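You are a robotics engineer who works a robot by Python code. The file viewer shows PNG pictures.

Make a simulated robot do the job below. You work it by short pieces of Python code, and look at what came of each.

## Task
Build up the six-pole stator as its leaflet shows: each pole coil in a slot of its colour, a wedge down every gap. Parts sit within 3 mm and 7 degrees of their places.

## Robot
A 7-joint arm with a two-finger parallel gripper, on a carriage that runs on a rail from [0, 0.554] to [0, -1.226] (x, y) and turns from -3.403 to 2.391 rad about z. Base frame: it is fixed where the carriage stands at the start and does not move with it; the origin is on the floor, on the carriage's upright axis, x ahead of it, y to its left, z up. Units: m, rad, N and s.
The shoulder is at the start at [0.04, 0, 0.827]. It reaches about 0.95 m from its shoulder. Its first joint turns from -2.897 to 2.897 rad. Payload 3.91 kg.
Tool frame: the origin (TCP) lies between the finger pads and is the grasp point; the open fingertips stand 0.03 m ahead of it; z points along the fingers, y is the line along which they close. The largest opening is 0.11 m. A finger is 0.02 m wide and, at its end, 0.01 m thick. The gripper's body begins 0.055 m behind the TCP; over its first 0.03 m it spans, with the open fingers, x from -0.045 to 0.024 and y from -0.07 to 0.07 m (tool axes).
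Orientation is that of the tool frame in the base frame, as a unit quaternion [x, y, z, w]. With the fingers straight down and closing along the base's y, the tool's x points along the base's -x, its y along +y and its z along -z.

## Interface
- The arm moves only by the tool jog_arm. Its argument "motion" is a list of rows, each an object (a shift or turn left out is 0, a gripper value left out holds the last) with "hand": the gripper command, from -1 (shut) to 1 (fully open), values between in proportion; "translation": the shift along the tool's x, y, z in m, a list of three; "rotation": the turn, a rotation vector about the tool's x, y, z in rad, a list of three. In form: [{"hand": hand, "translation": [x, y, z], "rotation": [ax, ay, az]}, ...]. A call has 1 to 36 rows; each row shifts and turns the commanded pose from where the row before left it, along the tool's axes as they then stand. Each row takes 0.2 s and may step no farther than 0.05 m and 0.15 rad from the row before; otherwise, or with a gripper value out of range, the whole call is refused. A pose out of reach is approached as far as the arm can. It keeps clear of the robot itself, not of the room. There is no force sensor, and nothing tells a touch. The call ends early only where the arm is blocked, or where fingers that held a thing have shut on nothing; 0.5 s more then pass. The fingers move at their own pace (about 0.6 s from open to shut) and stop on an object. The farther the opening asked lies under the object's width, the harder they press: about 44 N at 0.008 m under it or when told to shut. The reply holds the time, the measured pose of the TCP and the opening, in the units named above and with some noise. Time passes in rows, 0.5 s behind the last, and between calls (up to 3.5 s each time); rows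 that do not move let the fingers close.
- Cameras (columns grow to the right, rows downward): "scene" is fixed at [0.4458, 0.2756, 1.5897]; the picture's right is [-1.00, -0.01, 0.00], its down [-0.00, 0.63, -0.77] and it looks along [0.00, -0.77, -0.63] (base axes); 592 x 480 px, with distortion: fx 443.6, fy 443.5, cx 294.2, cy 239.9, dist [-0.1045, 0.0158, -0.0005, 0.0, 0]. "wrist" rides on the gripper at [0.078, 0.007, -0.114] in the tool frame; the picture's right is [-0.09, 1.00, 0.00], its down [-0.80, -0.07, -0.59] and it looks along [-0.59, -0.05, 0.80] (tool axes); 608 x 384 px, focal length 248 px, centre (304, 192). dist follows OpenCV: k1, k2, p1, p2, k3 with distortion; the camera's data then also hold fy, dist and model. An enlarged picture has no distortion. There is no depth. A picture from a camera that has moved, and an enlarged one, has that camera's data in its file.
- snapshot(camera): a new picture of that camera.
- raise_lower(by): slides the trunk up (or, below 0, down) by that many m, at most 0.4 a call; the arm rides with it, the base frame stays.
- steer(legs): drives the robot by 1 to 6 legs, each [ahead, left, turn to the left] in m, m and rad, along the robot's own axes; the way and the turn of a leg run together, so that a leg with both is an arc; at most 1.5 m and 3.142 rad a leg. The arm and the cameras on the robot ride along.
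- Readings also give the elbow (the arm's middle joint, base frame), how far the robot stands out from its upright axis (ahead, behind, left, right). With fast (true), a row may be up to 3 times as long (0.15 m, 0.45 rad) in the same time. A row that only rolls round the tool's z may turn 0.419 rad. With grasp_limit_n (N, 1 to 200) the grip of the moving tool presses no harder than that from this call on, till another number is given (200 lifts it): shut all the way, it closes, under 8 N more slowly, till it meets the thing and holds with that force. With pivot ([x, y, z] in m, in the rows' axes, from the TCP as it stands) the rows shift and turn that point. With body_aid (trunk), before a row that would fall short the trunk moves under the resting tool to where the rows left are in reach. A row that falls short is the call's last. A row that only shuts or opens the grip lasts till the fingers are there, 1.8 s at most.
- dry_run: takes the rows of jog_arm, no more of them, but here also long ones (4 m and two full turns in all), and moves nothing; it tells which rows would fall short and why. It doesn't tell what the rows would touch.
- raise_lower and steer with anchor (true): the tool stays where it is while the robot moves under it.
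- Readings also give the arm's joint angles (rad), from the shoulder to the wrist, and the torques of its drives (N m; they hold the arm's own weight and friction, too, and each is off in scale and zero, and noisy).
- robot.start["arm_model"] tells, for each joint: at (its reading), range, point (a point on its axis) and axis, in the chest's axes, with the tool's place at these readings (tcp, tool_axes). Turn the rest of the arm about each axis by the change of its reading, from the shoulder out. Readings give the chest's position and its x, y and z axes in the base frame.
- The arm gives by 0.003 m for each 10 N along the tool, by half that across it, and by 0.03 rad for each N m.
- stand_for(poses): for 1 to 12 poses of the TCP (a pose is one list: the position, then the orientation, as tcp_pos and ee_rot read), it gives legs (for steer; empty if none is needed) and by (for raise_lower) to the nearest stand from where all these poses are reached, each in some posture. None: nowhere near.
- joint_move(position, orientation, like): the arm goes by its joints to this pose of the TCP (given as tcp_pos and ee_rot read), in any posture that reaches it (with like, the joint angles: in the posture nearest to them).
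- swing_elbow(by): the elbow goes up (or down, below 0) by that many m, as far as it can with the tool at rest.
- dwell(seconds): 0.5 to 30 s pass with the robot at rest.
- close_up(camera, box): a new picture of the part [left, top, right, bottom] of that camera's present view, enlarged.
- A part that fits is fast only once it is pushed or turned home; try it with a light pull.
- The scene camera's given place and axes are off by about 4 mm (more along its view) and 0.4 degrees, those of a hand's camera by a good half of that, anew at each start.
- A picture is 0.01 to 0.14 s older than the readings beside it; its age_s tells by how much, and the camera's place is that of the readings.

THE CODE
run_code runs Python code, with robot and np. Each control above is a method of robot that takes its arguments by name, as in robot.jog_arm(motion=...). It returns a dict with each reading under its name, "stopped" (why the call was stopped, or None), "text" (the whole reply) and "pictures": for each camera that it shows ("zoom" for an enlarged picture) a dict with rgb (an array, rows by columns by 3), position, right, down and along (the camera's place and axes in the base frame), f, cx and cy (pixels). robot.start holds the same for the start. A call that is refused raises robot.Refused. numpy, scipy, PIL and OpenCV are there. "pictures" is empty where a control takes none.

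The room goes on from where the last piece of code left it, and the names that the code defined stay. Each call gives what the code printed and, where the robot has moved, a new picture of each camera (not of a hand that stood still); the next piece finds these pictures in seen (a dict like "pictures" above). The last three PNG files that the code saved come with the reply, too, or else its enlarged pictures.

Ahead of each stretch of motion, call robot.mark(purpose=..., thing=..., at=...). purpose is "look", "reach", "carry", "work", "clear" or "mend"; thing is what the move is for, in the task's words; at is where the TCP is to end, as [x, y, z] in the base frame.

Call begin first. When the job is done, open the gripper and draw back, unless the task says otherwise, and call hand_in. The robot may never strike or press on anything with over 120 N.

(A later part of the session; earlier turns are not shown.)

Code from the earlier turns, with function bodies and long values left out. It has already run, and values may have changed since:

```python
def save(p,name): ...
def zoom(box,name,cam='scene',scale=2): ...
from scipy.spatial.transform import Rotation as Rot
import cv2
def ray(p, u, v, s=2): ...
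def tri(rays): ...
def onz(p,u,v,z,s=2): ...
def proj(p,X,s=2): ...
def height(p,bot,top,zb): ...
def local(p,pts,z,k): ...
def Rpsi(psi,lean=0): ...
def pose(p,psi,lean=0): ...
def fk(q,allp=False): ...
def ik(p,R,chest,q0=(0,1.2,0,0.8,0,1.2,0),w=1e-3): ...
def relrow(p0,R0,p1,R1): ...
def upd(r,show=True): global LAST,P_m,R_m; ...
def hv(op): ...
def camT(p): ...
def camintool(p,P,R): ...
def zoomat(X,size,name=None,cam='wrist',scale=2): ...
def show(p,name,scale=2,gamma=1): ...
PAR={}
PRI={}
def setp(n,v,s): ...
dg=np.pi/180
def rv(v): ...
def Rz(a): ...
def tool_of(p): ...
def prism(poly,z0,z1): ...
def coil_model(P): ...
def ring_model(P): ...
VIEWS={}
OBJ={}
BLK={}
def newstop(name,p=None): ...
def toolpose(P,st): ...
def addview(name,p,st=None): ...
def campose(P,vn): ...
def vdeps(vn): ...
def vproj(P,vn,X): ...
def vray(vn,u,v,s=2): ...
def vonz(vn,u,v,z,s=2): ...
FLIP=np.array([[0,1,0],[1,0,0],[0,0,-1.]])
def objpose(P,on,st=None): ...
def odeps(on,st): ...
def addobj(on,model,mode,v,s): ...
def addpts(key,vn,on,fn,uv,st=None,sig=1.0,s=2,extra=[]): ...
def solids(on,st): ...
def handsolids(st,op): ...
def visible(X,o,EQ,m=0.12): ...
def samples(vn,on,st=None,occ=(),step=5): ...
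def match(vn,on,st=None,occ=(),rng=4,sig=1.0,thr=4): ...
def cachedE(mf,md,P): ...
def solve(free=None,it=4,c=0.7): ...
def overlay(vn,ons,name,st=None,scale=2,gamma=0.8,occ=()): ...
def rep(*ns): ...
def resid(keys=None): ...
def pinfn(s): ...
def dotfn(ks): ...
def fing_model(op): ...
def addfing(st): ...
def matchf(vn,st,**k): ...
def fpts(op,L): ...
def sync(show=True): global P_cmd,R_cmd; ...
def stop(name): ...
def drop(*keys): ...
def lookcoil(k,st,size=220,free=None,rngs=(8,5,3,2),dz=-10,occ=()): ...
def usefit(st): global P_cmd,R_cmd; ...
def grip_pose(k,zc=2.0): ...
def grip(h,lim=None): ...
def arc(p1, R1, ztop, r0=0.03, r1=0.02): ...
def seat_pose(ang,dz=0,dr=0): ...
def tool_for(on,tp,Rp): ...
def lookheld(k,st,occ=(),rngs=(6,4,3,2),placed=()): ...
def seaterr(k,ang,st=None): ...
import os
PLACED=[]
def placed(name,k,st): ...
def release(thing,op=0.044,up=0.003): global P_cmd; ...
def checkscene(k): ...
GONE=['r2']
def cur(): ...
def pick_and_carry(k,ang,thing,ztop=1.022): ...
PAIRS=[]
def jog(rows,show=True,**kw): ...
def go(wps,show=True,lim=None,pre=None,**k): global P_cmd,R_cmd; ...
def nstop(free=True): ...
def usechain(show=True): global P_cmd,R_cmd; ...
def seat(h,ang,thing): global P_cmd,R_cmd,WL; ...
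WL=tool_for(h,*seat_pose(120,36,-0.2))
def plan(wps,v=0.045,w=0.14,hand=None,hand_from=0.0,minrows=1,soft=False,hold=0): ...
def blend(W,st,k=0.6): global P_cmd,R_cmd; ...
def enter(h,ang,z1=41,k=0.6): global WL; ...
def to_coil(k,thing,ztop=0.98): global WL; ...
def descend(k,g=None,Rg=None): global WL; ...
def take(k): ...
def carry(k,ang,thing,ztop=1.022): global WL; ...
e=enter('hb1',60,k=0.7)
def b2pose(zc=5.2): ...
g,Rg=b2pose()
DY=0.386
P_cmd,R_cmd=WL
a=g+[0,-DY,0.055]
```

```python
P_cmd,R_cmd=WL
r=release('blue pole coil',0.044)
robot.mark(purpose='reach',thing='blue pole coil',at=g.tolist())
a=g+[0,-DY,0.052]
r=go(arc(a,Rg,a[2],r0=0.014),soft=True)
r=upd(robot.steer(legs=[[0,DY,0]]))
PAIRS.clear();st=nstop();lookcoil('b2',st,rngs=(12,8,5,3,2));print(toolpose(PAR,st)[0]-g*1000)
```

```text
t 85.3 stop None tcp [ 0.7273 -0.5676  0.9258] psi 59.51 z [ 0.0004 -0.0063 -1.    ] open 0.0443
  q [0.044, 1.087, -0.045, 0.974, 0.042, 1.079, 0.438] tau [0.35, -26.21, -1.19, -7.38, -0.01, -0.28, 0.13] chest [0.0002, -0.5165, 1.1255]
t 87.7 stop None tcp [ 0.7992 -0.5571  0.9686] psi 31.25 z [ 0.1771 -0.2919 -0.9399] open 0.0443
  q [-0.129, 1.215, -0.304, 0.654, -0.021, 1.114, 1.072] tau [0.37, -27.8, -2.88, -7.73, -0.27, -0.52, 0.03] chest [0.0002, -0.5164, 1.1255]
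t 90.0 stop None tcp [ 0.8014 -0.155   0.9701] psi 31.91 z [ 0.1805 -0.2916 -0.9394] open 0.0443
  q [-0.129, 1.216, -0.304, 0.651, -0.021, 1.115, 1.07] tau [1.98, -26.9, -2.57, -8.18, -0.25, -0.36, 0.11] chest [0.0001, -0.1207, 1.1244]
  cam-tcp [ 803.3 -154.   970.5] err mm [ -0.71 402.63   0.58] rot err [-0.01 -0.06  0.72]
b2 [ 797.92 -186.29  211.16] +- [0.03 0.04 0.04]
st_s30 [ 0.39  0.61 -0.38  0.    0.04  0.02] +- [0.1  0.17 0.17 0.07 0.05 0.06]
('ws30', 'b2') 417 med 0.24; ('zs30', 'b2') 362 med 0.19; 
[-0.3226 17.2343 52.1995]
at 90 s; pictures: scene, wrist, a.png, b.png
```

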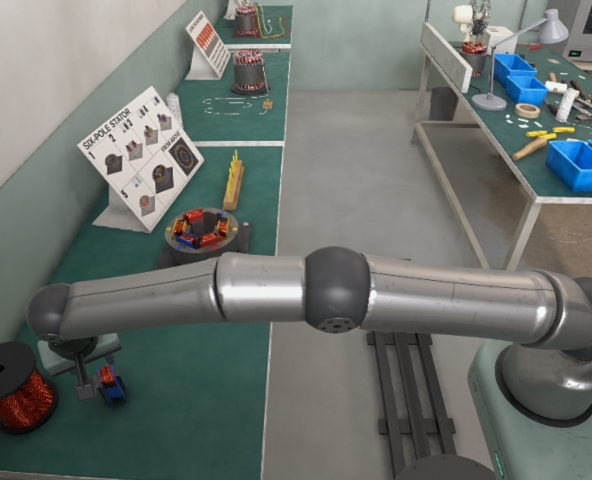

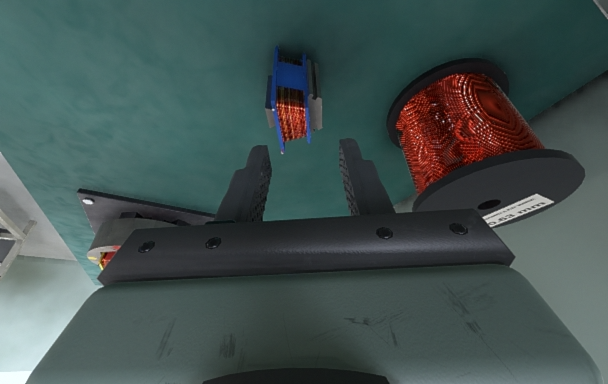

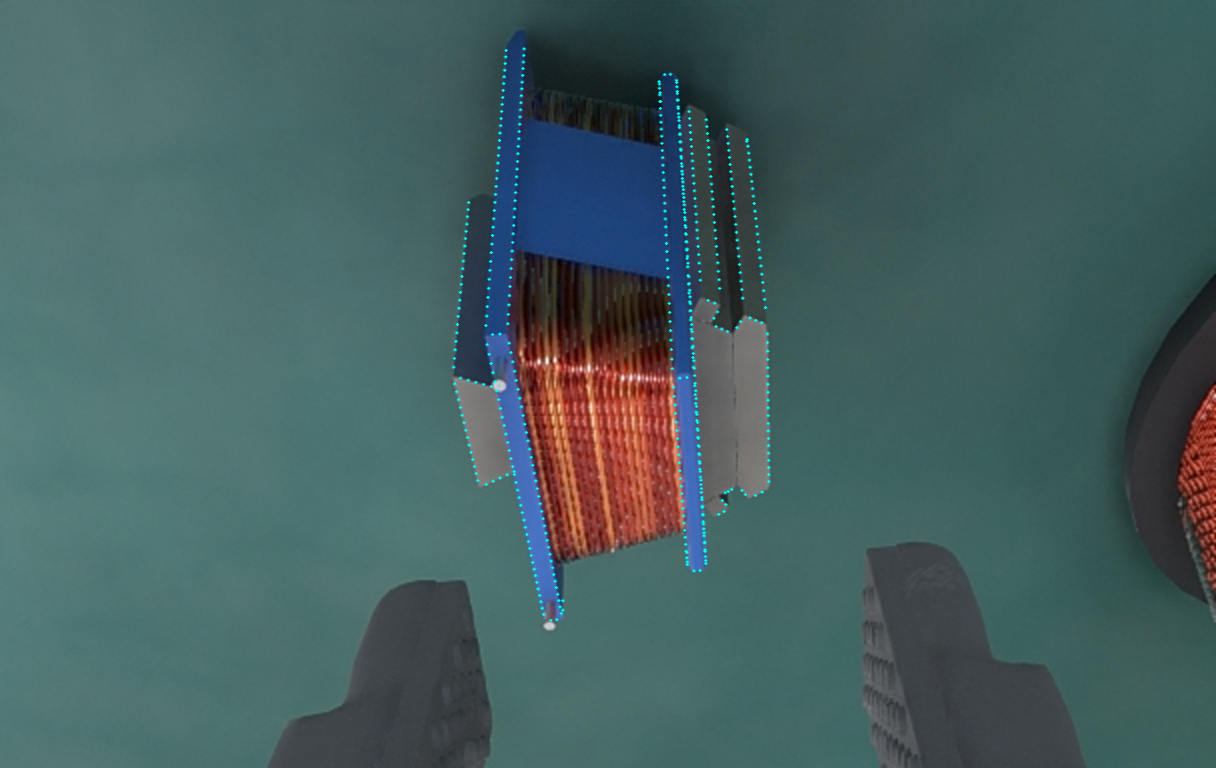

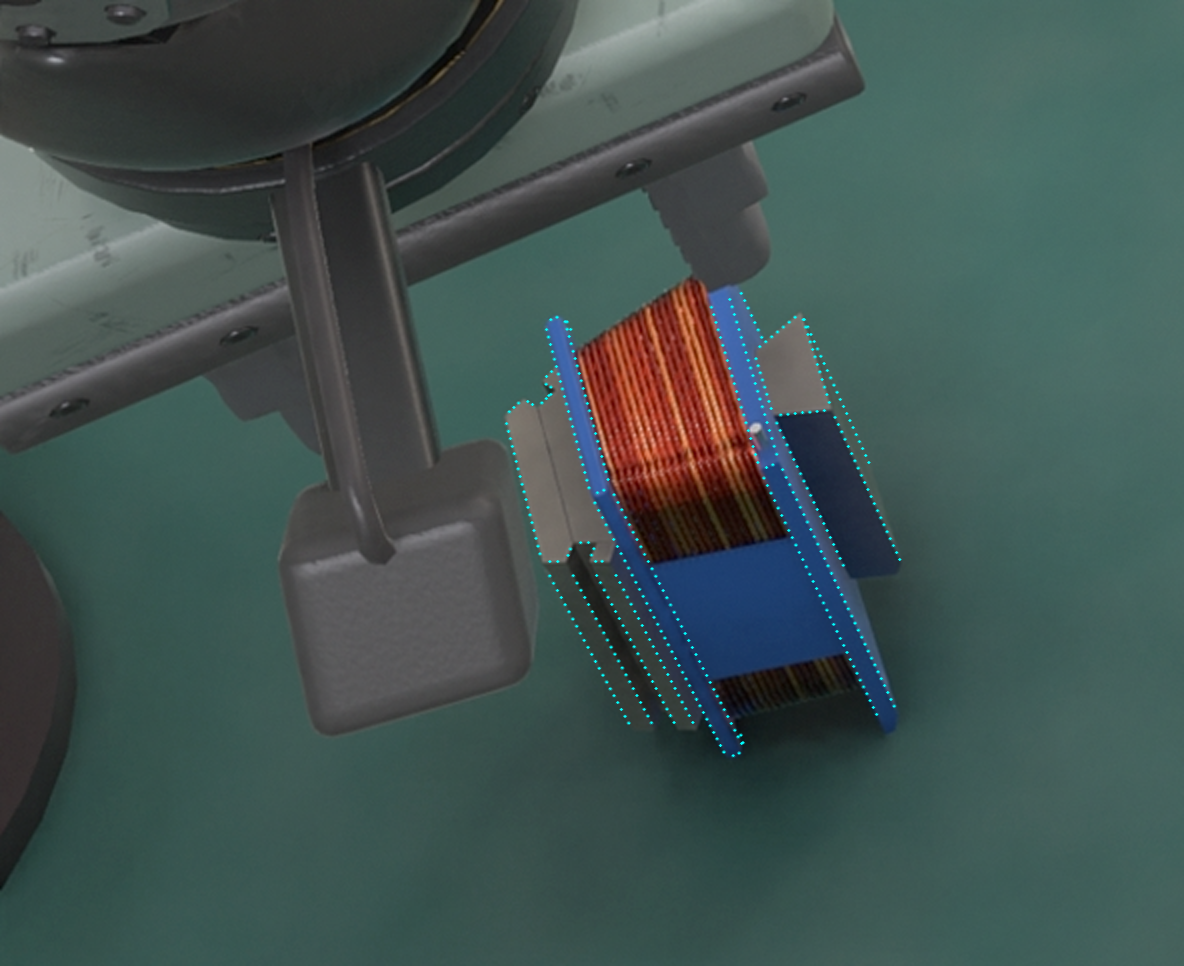

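```python
usefit(cur());g,Rg=b2pose()
WL=(g+[0,0,0.022],Rg);r=go([WL],v=0.015)
st=nstop();lookcoil('b2',st,rngs=(5,3,2));e=toolpose(PAR,st)[0]-WL[0]*1000;print(e)
assert np.abs(e).max()<3 and np.median(np.abs(BLK[('w'+st,'b2')][0](PAR)))<0.45
descend('b2',g,Rg)
```

```text
t 91.1 stop None tcp [ 0.801  -0.1701  0.9387] psi 31.41 z [ 0.1791 -0.2924 -0.9394] open 0.0443
  q [-0.108, 1.251, -0.304, 0.667, -0.017, 1.065, 1.068] tau [0.71, -27.68, -2.32, -7.57, -0.21, -0.43, 0.07] chest [-0.0006, -0.1229, 1.1251]
  cam-tcp [ 801.9 -171.7  939.5] err mm [-2.13 -1.1  -0.43] rot err [ 0.09 -0.03  0.22]
b2 [ 797.92 -186.29  211.14] +- [0.02 0.03 0.03]
st_s31 [ 0.14 -0.48 -0.67 -0.04  0.03  0.03] +- [0.13 0.23 0.3  0.07 0.07 0.07]
('ws31', 'b2') 128 med 0.96; ('zs31', 'b2') 293 med 0.18; 
[-1.9911 -1.5868 -1.1031]
Traceback (most recent call last):
  File "code45", line 4, in <module>
    assert np.abs(e).max()<3 and np.median(np.abs(BLK[('w'+st,'b2')][0](PAR)))<0.45
           ^^^^^^^^^^^^^^^^^^^^^^^^^^^^^^^^^^^^^^^^^^^^^^^^^^^^^^^^^^^^^^^^^^^^^^^^
AssertionError
at 91 s; pictures: scene, wrist, a.png, b.png
```

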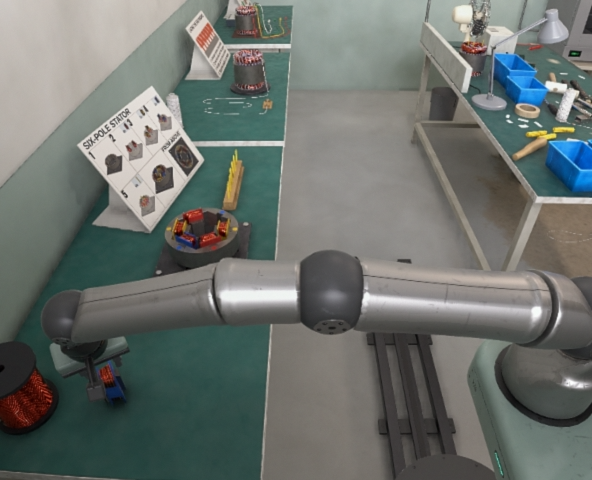

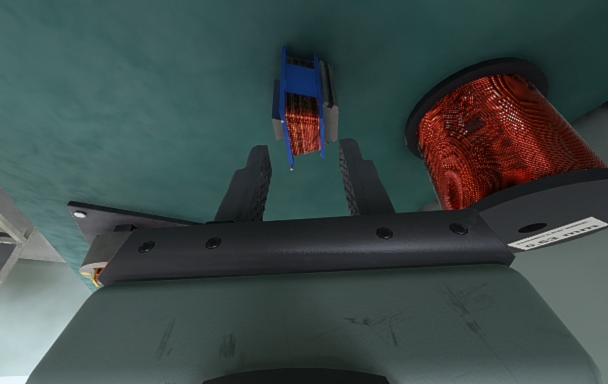

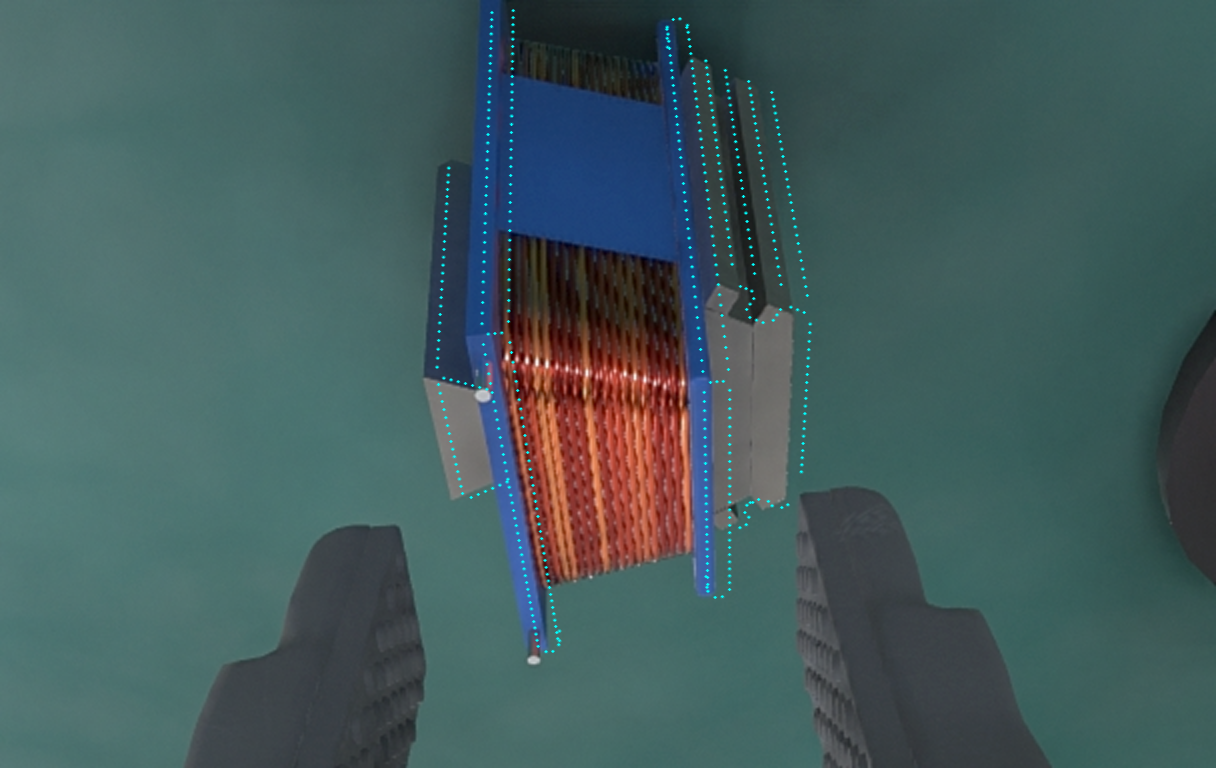

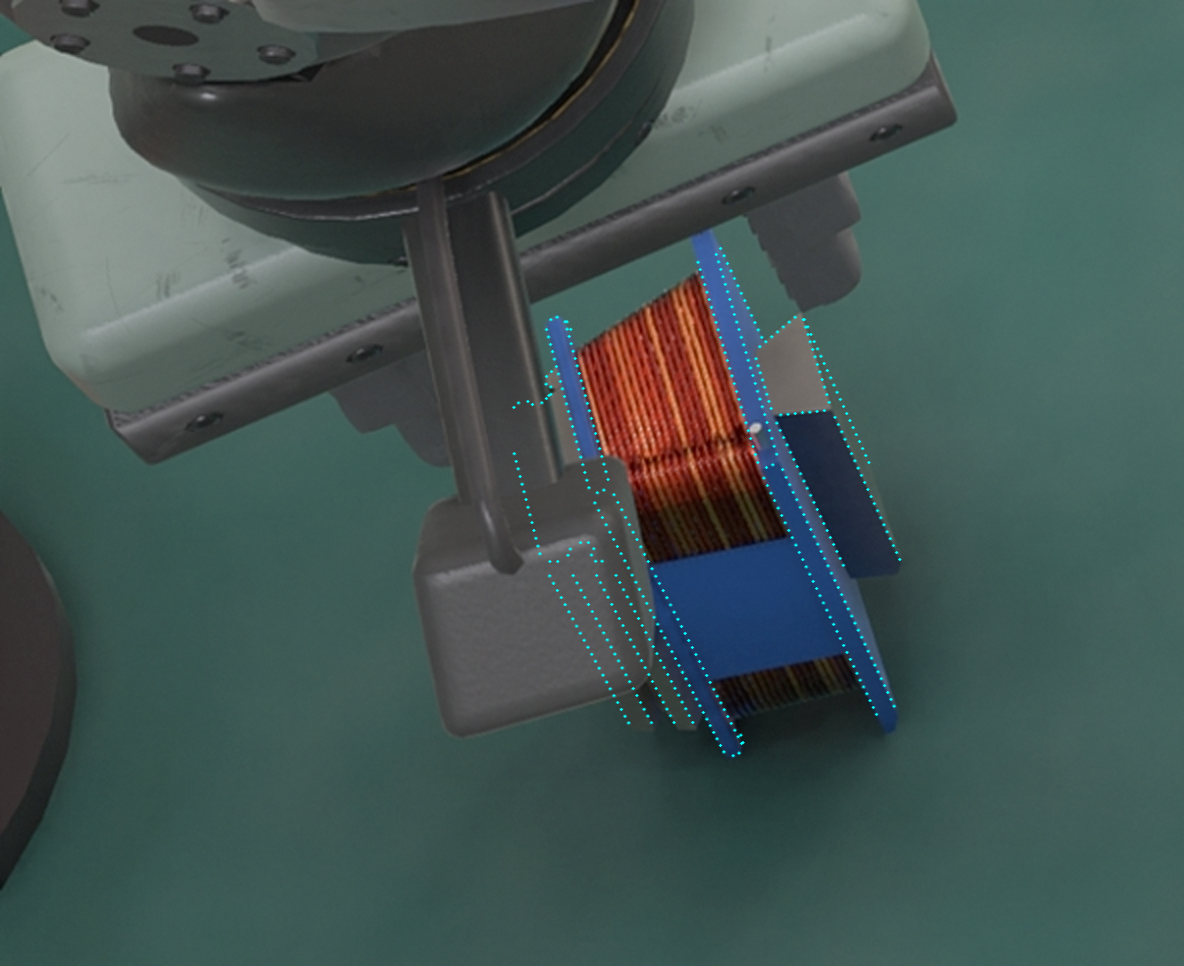

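```python
STS=[.9,.9,.9,.08,.08,.08]
def coarse(vn,ons,par,occ=(),span=3.0,st=None):
    # search the picture shift that puts the model on edges, and move par's position to suit
    im=VIEWS[vn]['im'];gx=np.stack([cv2.Sobel(c,cv2.CV_64F,1,0) for c in im]);gy=np.stack([cv2.Sobel(c,cv2.CV_64F,0,1) for c in im])
    S=[samples(vn,o,st,occ) for o in ons];u=np.concatenate([s[2] for s in S]);T=np.concatenate([s[3] for s in S]);N=T[:,::-1]*[1,-1]
    o,M=campose(PAR,vn);dep=(objpose(PAR,ons[0],st or VIEWS[vn]['st'])[0]-o)@M[:,2];k=VIEWS[vn]['p']['f']/dep;n=int(span*k)+1;best=(-1,0,0);Hh,W=im.shape[1:]
    for dx in range(-n,n+1):
        for dy in range(-n,n+1):
            x=np.clip(np.round(u[:,0]+dx).astype(int),0,W-1);y=np.clip(np.round(u[:,1]+dy).astype(int),0,Hh-1)
            s=np.sqrt(np.minimum(np.linalg.norm(gx[:,y,x]*N[:,0]+gy[:,y,x]*N[:,1],axis=0),150)).mean()
            if s>best[0]:best=(s,dx,dy)
    PAR[par][:3]-=M@[best[1]/k,best[2]/k,0]
def lookcoil(k,st,size=240,rngs=(5,3,2,2),dz=-14,occ=()):
    t,R=objpose(PAR,k,st);c=(t+R@[-13,0,dz])/1000
    addview('w'+st,zoomat(c,size),st);addview('z'+st,zoomat(c,95,None,'scene'))
    coarse('w'+st,[k],'st_'+st,occ,3.5)
    for rng in rngs:
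        match('w'+st,k,rng=rng,occ=occ);match('z'+st,k,st,rng=rng,occ=occ);solve([k,'st_'+st],c=rng/3)
    rep(k,'st_'+st);resid([('w'+st,k),('z'+st,k)])
    overlay('w'+st,[k],'a.png',occ=occ)
st=cur();PRI['st_'+st][1][:]=STS;lookcoil('b2',st);e=toolpose(PAR,st)[0]-WL[0]*1000;print(e)
assert np.abs(e).max()<3 and np.median(np.abs(BLK[('w'+st,'b2')][0](PAR)))<0.45
descend('b2',g,Rg)
```

```text
b2 [ 797.92 -186.29  211.15] +- [0.02 0.03 0.03]
st_s31 [ 1.45  1.07  0.3  -0.04  0.08 -0.01] +- [0.08 0.13 0.14 0.07 0.05 0.06]
('ws31', 'b2') 386 med 0.23; ('zs31', 'b2') 293 med 0.19; 
[-0.682  -0.0338 -0.1277]
  cam-tcp [ 802.6 -172.9  918.7] err mm [-1.48 -2.31  0.75] rot err [ 0.03  0.   -0.25]
b2 [ 797.92 -186.29  211.16] +- [0.02 0.03 0.03]
st_s32 [ 1.5   2.4  -0.23 -0.03  0.11 -0.05] +- [0.06 0.11 0.11 0.06 0.05 0.06]
('ws32', 'b2') 408 med 0.24; ('zs32', 'b2') 218 med 0.22; 
grip err [0.0184 0.0889 0.5208]
at 92 s; pictures: scene, wrist, a.png
```

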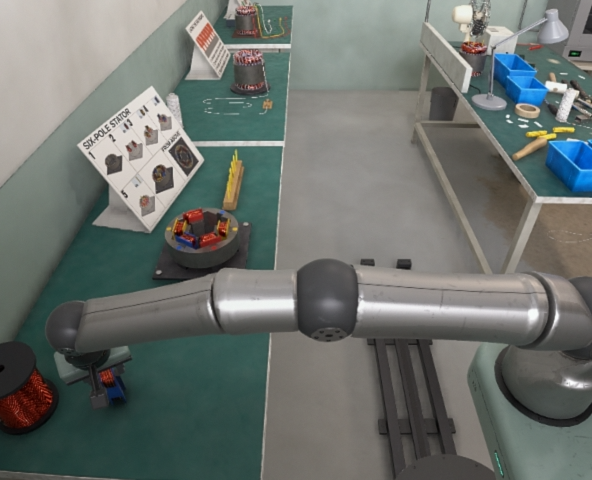

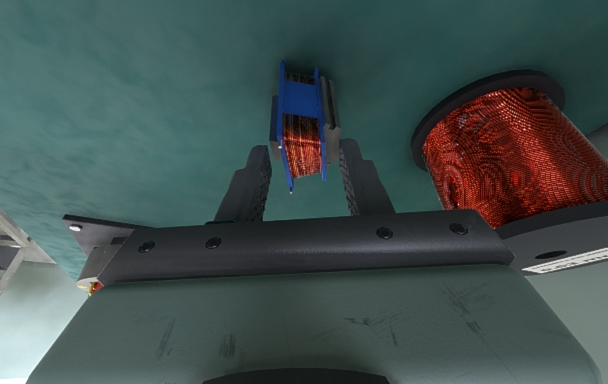

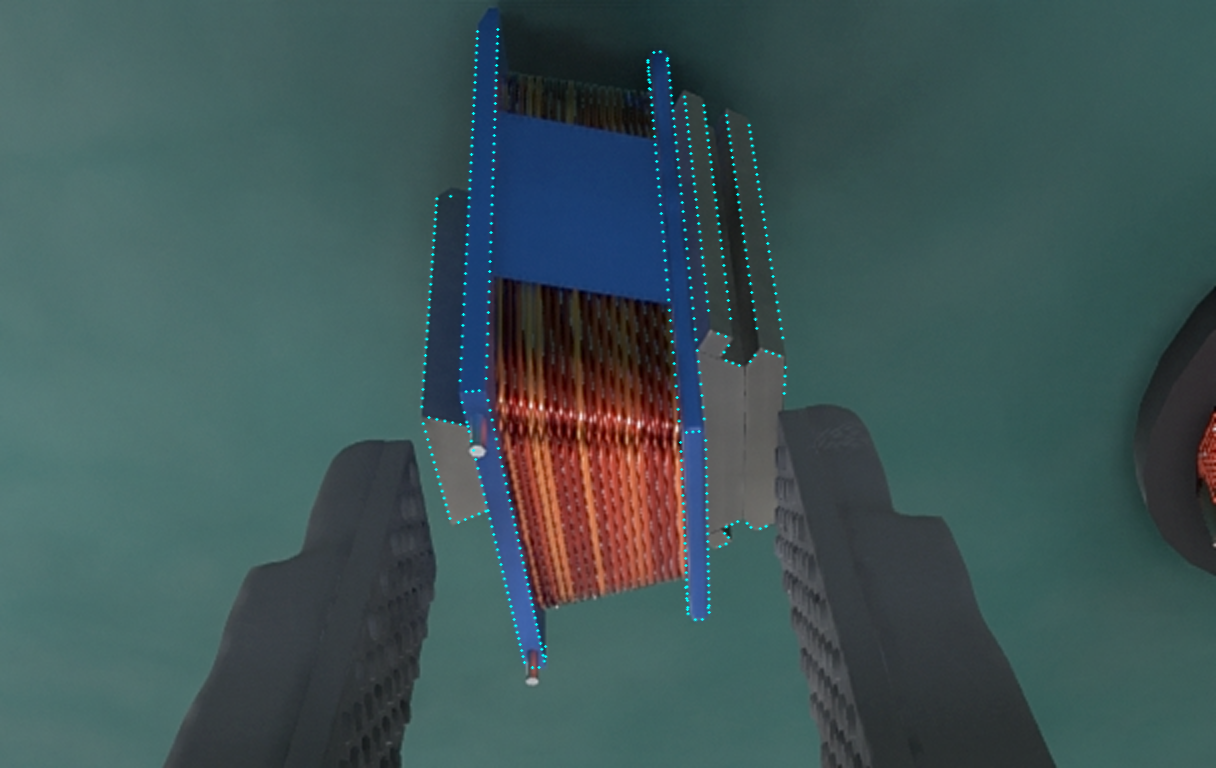

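```python
def objpose(P,on,st=None):
    O=OBJ[on];v=P.get(on)
    if O['mode']=='table': return np.array([v[0],v[1],P['zt'][0]+P['cd'][0]+P['cd'][1]]),Rz(v[2]*dg)
    if O['mode']=='free': return v[:3],rv([v[3]*dg,v[4]*dg,0])@Rz(v[5]*dg)
    t,R=toolpose(P,st);return t+R@v[:3],R@rv(v[3:]*dg)@O.get('R0',FLIP)
def tool_for(on,tp,Rp):
    v=PAR[on];Rt=Rp@(rv(v[3:]*dg)@OBJ[on].get('R0',FLIP)).T;return (tp-Rt@v[:3])/1000,Rot.from_matrix(Rt)
st=cur();blend(WL,st,0.5)
t,R=toolpose(PAR,st);tp,Rp=objpose(PAR,'b2');v=R.T@(tp-t)
addobj('hb2','coil','held',[v[0],-13.4,v[2],0,0,0],[3,1,3,2,3,2]);OBJ['hb2']['R0']=R.T@Rp
DY2=-0.57
pt,Rt=tool_for('hb2',*seat_pose(240,100));a=pt-[0,DY2,0];print(v,a,Rt.as_matrix())
r=jog([{'hand':-1}]);assert 0.024<r['opening']<0.029;GONE.append('b2')
robot.mark(purpose='carry',thing='blue pole coil',at=tool_for('hb2',*seat_pose(240))[0].tolist())
r=go(arc(a,Rt,a[2],r0=0.09),v=0.035,soft=True)
st=nstop();t,R=objpose(PAR,'hb2',st);addview('w'+st,zoomat((t+R@[-13,0,-20])/1000,230),st)
for rng in (6,4,2): match('w'+st,'hb2',rng=rng);solve(['hb2'],c=rng/3)
rep('hb2');resid([('w'+st,'hb2')]);overlay('w'+st,['hb2'],'a.png');print('coil foot z',(objpose(PAR,'hb2',st)[0])[2]-64)
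```

```text
[  1.8036 -13.3195  35.4457] [ 0.6647 -0.0898  1.0285] [[-0.8116  0.5047  0.2943]
 [ 0.474   0.8633 -0.1734]
 [-0.3416 -0.0012 -0.9399]]
t 92.8 stop None tcp [ 0.8016 -0.1713  0.9176] psi 30.85 z [ 0.1724 -0.2947 -0.9399] open 0.0261
  q [-0.106, 1.29, -0.304, 0.648, -0.016, 1.049, 1.086] tau [0.83, -27.18, -2.61, -7.97, -0.2, -0.4, 0.07] chest [-0.0007, -0.1229, 1.1251]
t 95.8 stop None tcp [ 0.6633 -0.0916  1.0293] psi 59.78 z [ 0.2949 -0.1695 -0.9404] open 0.0266
  q [-0.267, 0.642, -0.215, 1.587, -0.127, 0.648, 0.735] tau [1.06, -23.82, -2.59, -9.97, -0.14, -0.86, 0.05] chest [-0.0003, -0.1229, 1.125]
  cam-tcp [ 662.9  -91.1 1029.6] err mm [-1.76 -1.32  1.11] rot err [ 0.13  0.03 -0.12]
hb2 [  1.75 -13.3   35.67  -0.04  -0.04  -0.1 ] +- [0.08 0.03 0.17 0.06 0.16 0.07]
('ws33', 'hb2') 380 med 0.26; 
coil foot z 931.4720447984957
at 96 s; pictures: scene, wrist, a.png
```

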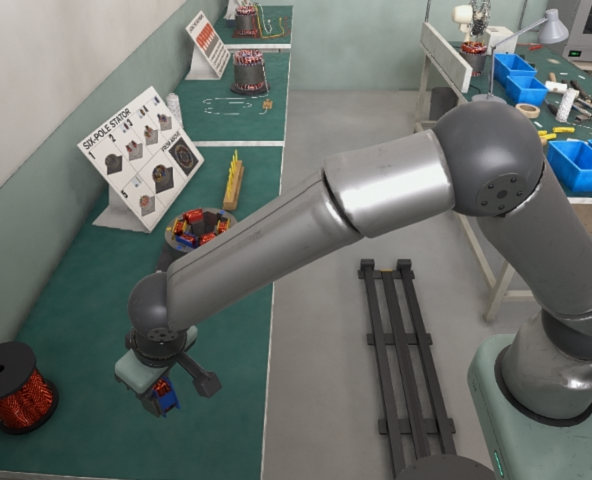

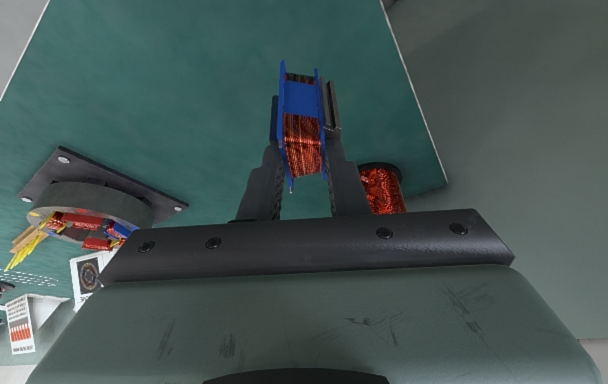

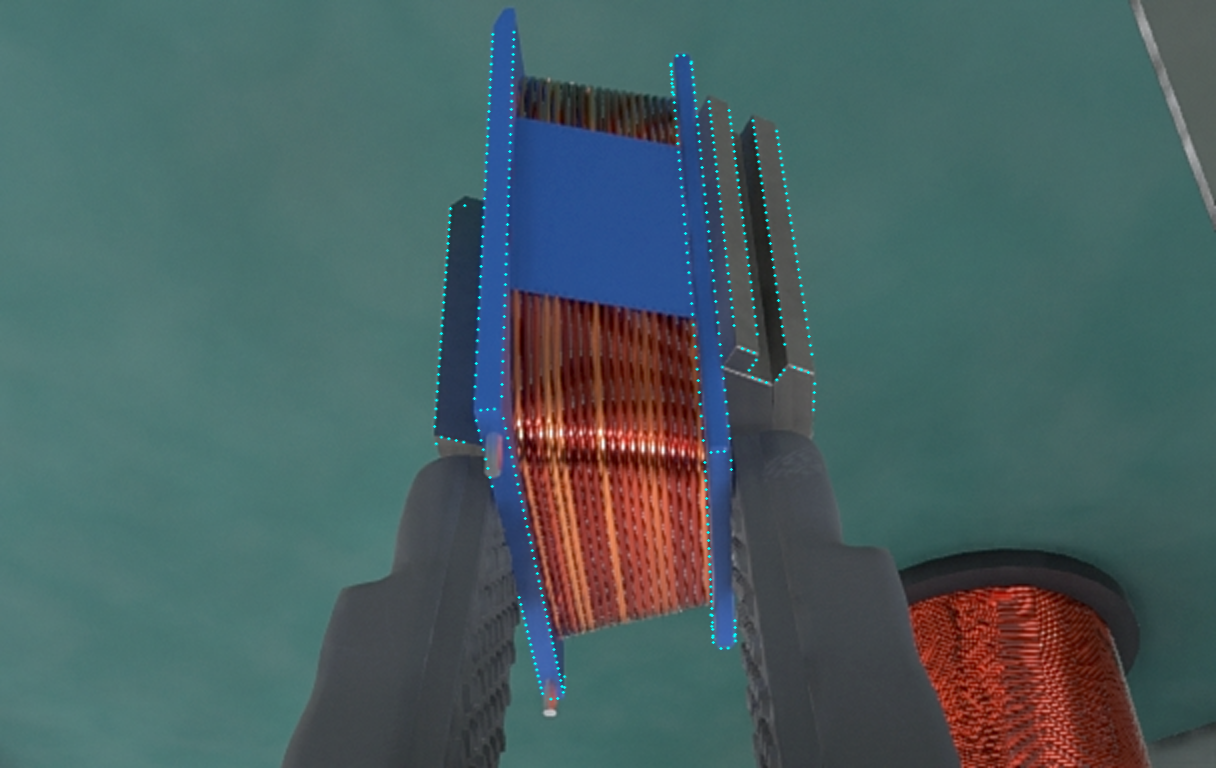

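```python
def lookheld(k,st,occ=(),rngs=(5,4,3,2),placed=()):
    t,R=objpose(PAR,k,st);c=(t+R@[-13,0,-25])/1000
    addview('w'+st,zoomat(c,230),st);addview('z'+st,zoomat(c,100,None,'scene'));addview('W'+st,zoomat(PAR['ring'][:3]/1000,400),st)
    occ=[k,'ring']+list(placed)
    coarse('W'+st,['ring']+list(placed),'st_'+st,occ,3.5)
    for rng in rngs:
        for v in 'wzW':
            for o in [k,'ring']: match(v+st,o,st,rng=rng,occ=occ)
        matchf('z'+st,st,rng=rng,sig=2,occ=occ)
        solve([k,'st_'+st],c=rng/3)
    rep(k,'st_'+st);resid([(v+st,o) for v in 'wzW' for o in (k,'ring')])
    for v,n in zip('wzW','abc'): overlay(v+st,[k,'ring'],n+'.png',st=st,occ=occ)
r=upd(robot.steer(legs=[[0,DY2,0]]))
st=nstop();lookheld('hb2',st,placed=PLACED);seaterr('hb2',240,st);os.remove('a.png')
```

```text
t 99.1 stop None tcp [ 0.6618 -0.6481  1.0294] psi 59.78 z [ 0.2949 -0.1695 -0.9404] open 0.0266
  q [-0.267, 0.642, -0.215, 1.587, -0.127, 0.648, 0.737] tau [0.99, -23.59, -2.97, -9.47, -0.36, -0.84, 0.12] chest [-0.0007, -0.6821, 1.1256]
  cam-tcp [ 661.9 -649.3 1029.6] err mm [  -1.09 -558.18   -0.03] rot err [0.06 0.1  0.14]
hb2 [  1.75 -13.29  35.72  -0.05  -0.01  -0.12] +- [0.05 0.02 0.09 0.04 0.08 0.05]
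st_s34 [ 1.31 -0.03  0.14 -0.01 -0.03 -0.01] +- [0.07 0.2  0.12 0.06 0.03 0.05]
('ws34', 'hb2') 378 med 0.25; ('ws34', 'ring') 138 med 0.15; ('zs34', 'hb2') 253 med 0.22; ('zs34', 'ring') 205 med 0.21; ('Ws34', 'hb2') 212 med 0.29; ('Ws34', 'ring') 183 med 0.14; 
top (r,t,z) [ -8.46  -6.53 100.92] dovetail foot [-8.55 -6.67 50.92] rot [-0.16  0.11  0.14]
at 99 s; pictures: scene, wrist, b.png, c.png
```

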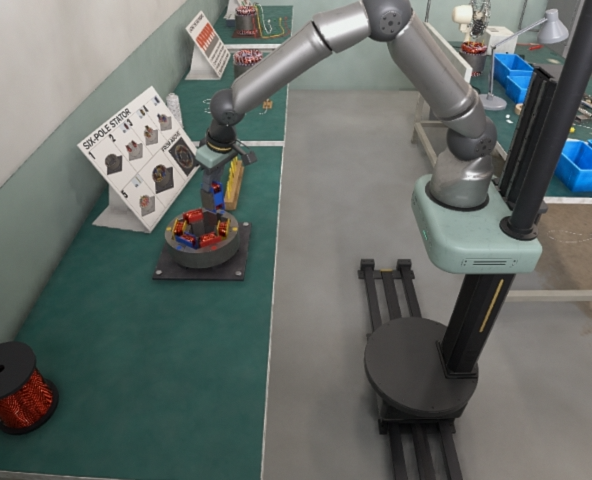

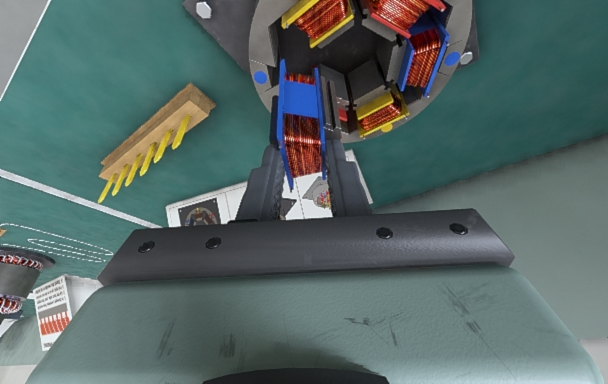

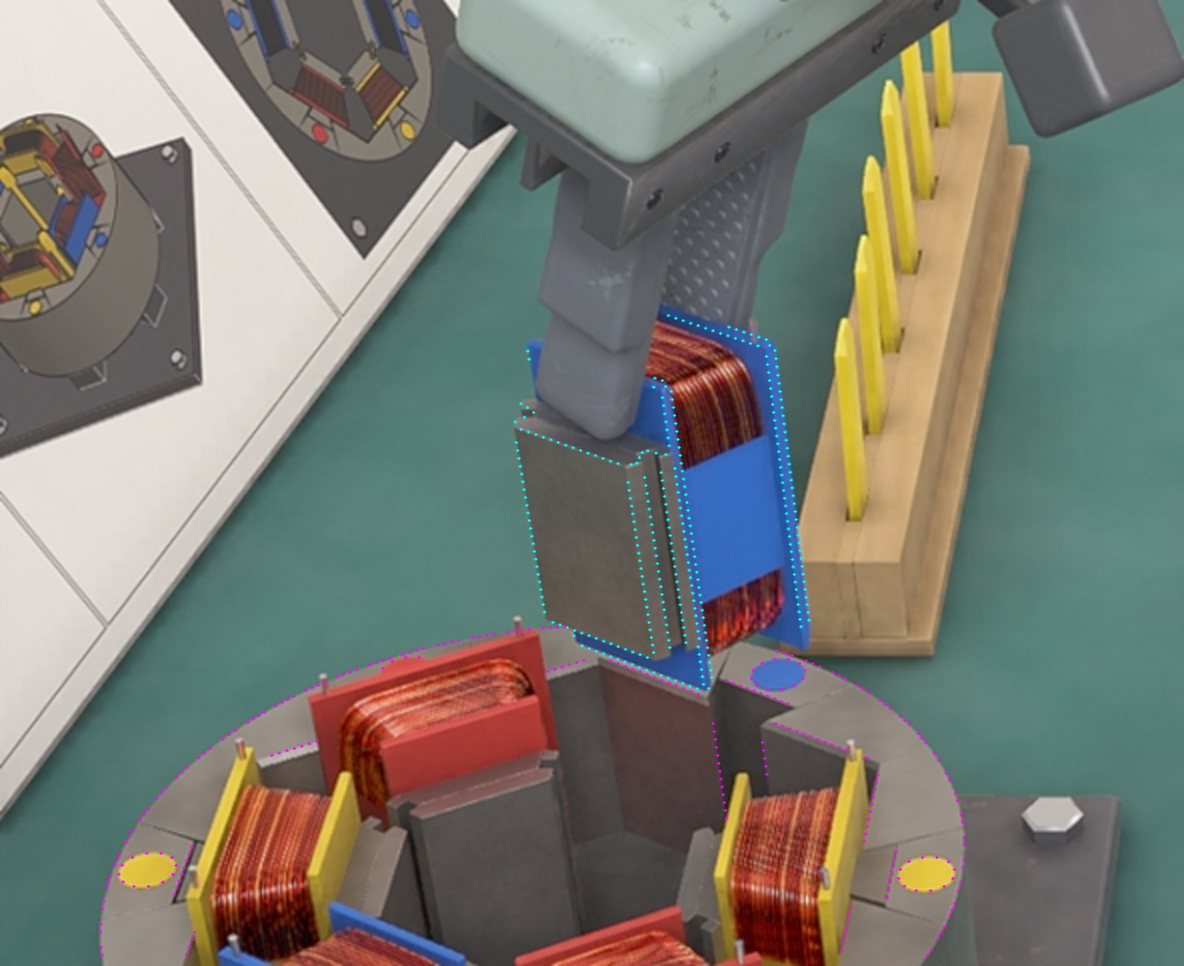

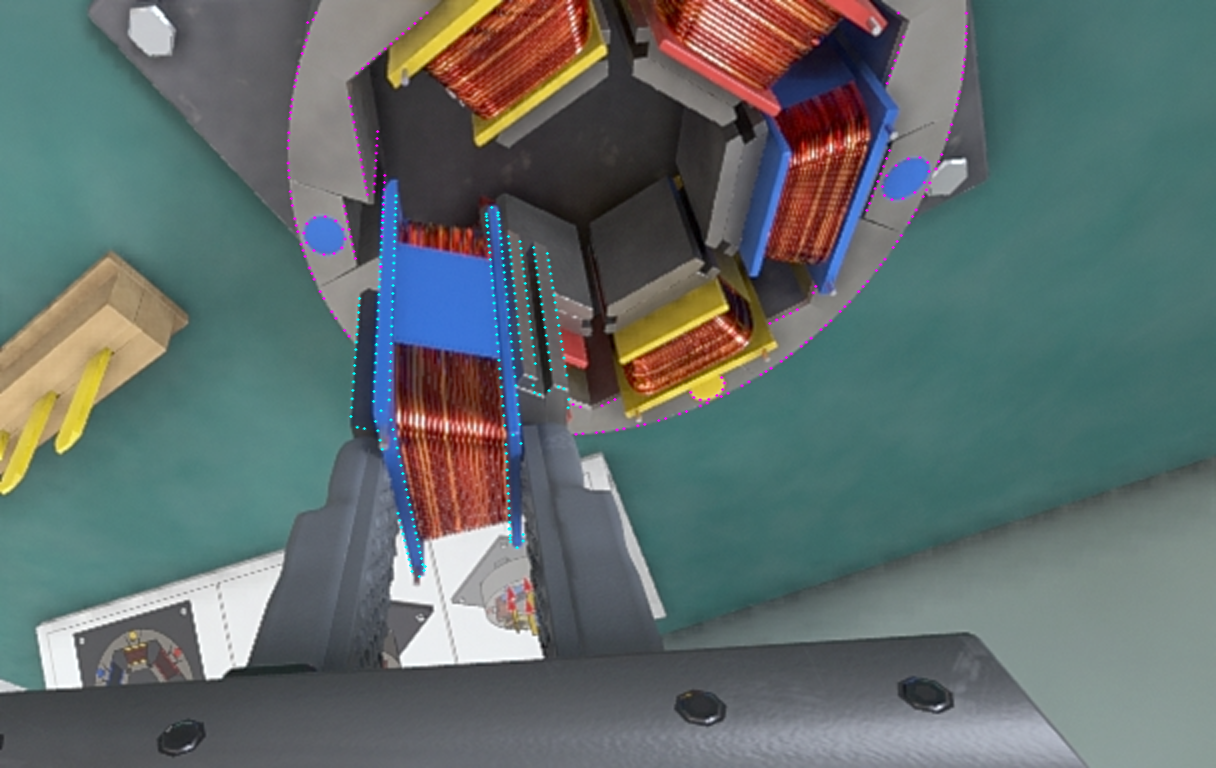

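```python
addview('wk34',zoomat([.659,-.90,.875],150),'s34');addview('zk34',zoomat([.659,-.92,.875],95,None,'scene'))
usefit(cur());h='hb2';WL=tool_for(h,*seat_pose(240,69))
r=go([tool_for(h,*seat_pose(240,90)),WL],v=0.01)
st=nstop();lookheld(h,st,placed=PLACED);seaterr(h,240,st);os.remove('c.png');os.remove('b.png')
```

```text
t 101.0 stop None tcp [ 0.6624 -0.661   0.9969] psi 59.78 z [ 0.2949 -0.1695 -0.9404] open 0.0266
  q [-0.248, 0.688, -0.213, 1.606, -0.122, 0.579, 0.728] tau [0.69, -24.49, -2.98, -9.09, -0.25, -0.8, 0.11] chest [-0.0008, -0.6825, 1.125]
  cam-tcp [ 663.3 -660.   998.4] err mm [-1.26 -0.24  0.68] rot err [0.17 0.1  0.19]
hb2 [  1.77 -13.3   35.74  -0.07   0.03  -0.12] +- [0.03 0.01 0.06 0.03 0.06 0.04]
st_s35 [ 0.97 -0.2  -0.26 -0.01 -0.06 -0.06] +- [0.06 0.16 0.1  0.06 0.04 0.05]
('ws35', 'hb2') 377 med 0.25; ('ws35', 'ring') 113 med 0.16; ('zs35', 'hb2') 248 med 0.19; ('zs35', 'ring') 212 med 0.26; ('Ws35', 'hb2') 212 med 0.26; ('Ws35', 'ring') 177 med 0.18; 
top (r,t,z) [ 0.44 -0.07 69.35] dovetail foot [ 0.32 -0.21 19.35] rot [-0.16  0.14  0.13]
at 101 s; pictures: scene, wrist, a.png
```

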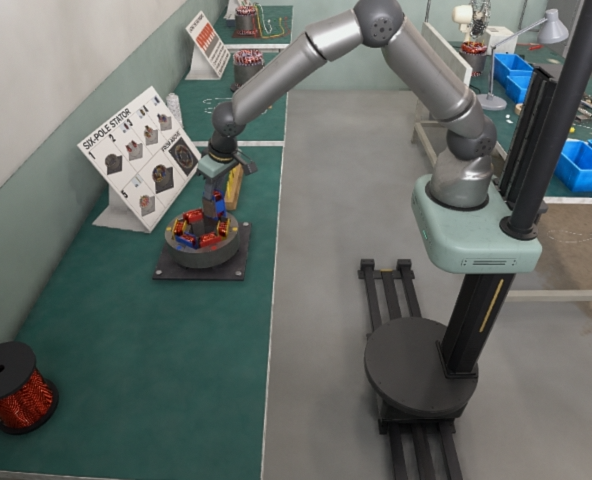

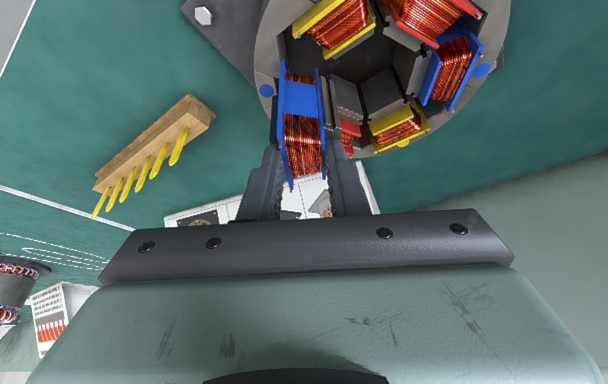

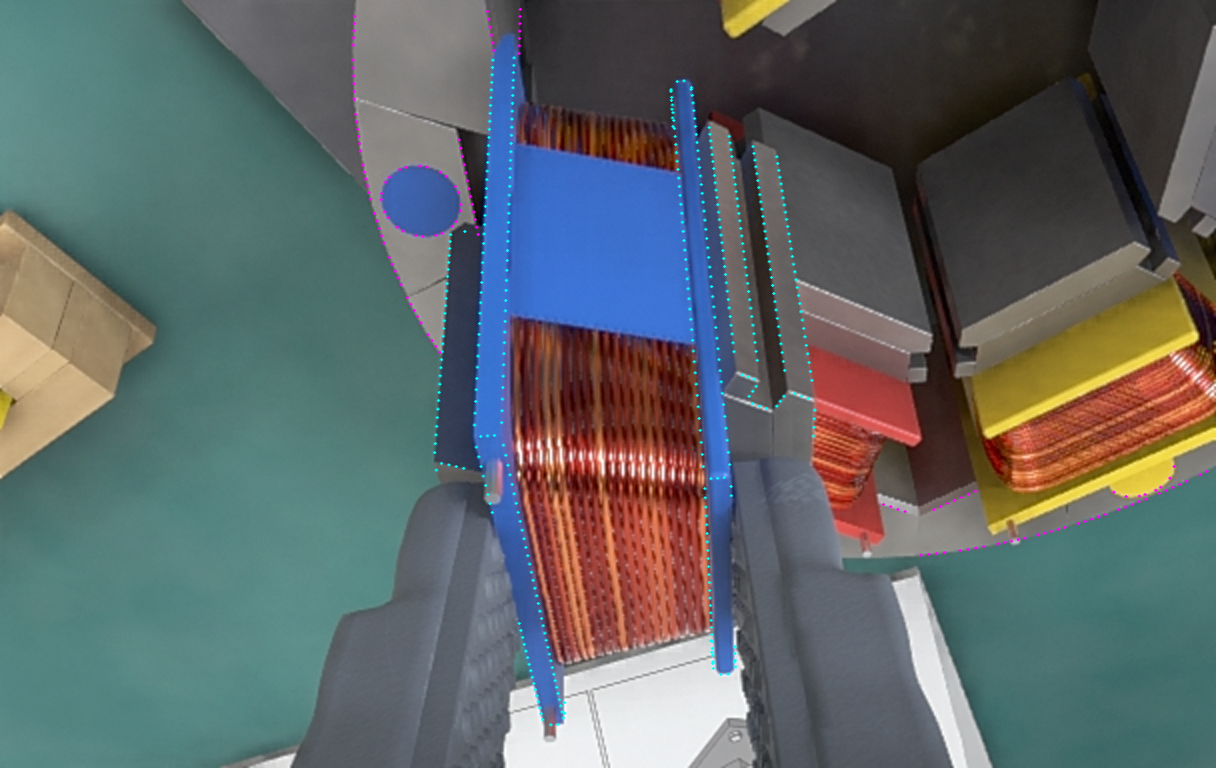

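```python
addview('wk35',zoomat([.659,-.90,.875],190),'s35')
e=enter('hb2',240,k=0.8);assert abs(e)<2
seat('hb2',240,'blue pole coil')
```

```text
t 102.6 stop None tcp [ 0.6627 -0.6581  0.9691] psi 59.80 z [ 0.2961 -0.1796 -0.9381] open 0.0266
  q [-0.264, 0.737, -0.225, 1.613, -0.129, 0.529, 0.749] tau [0.07, -24.28, -2.29, -8.78, -0.03, -0.85, 0.09] chest [-0.0006, -0.6826, 1.1249]
  cam-tcp [ 664.3 -660.1  969.6] err mm [-0.32 -0.4  -0.16] rot err [-0.34 -0.04  0.16]
hb2b [  1.48 -12.99  36.32  -0.06   0.15  -1.4 ] +- [0.11 0.04 0.19 0.12 0.28 0.12]
st_s36 [ 0.69  1.4   0.54 -0.02  0.06 -0.02] +- [0.07 0.11 0.1  0.05 0.04 0.05]
('ws36', 'hb2b') 133 med 0.71; ('ws36', 'ring') 90 med 0.26; ('zs36', 'hb2b') 95 med 0.72; ('zs36', 'ring') 246 med 0.17; ('Ws36', 'hb2b') 88 med 0.55; ('Ws36', 'ring') 209 med 0.16; 
top (r,t,z) [-1.28  0.41 41.04] dovetail foot [-0.88 17.52 -5.94] rot [   1.06   31.05 -176.11]
t 103.8 stop None tcp [ 0.6603 -0.6585  0.9289] psi 59.59 z [ 0.2969 -0.1765 -0.9384] open 0.0266
  q [-0.258, 0.806, -0.223, 1.621, -0.12, 0.45, 0.759] tau [0.04, -20.91, -2.16, -4.92, -0.08, -0.31, 0.08] chest [-0.001, -0.6826, 1.1251]
  cam-tcp [ 663.3 -659.6  929.5] err mm [-1.3   0.18  4.27] rot err [-0.11 -0.03  0.08]
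hb2c [  2.25 -12.75  34.38  -0.13   1.21  -1.24] +- [0.12 0.04 0.22 0.13 0.34 0.11]
st_s37 [ 0.62 -0.21 -0.99  0.04 -0.1  -0.03] +- [0.04 0.05 0.06 0.03 0.04 0.04]
('ws37', 'hb2c') 135 med 0.65; ('ws37', 'ring') 107 med 0.17; ('zs37', 'hb2c') 48 med 0.92; ('zs37', 'ring') 337 med 0.24; ('Ws37', 'hb2c') 90 med 0.67; ('Ws37', 'ring') 232 med 0.16; 
top (r,t,z) [-0.2  -1.39  0.93] dovetail foot [ -0.09  14.82 -46.38] rot [   0.42   29.42 -176.67]
at 104 s; pictures: scene, wrist, a.png, b.png
```

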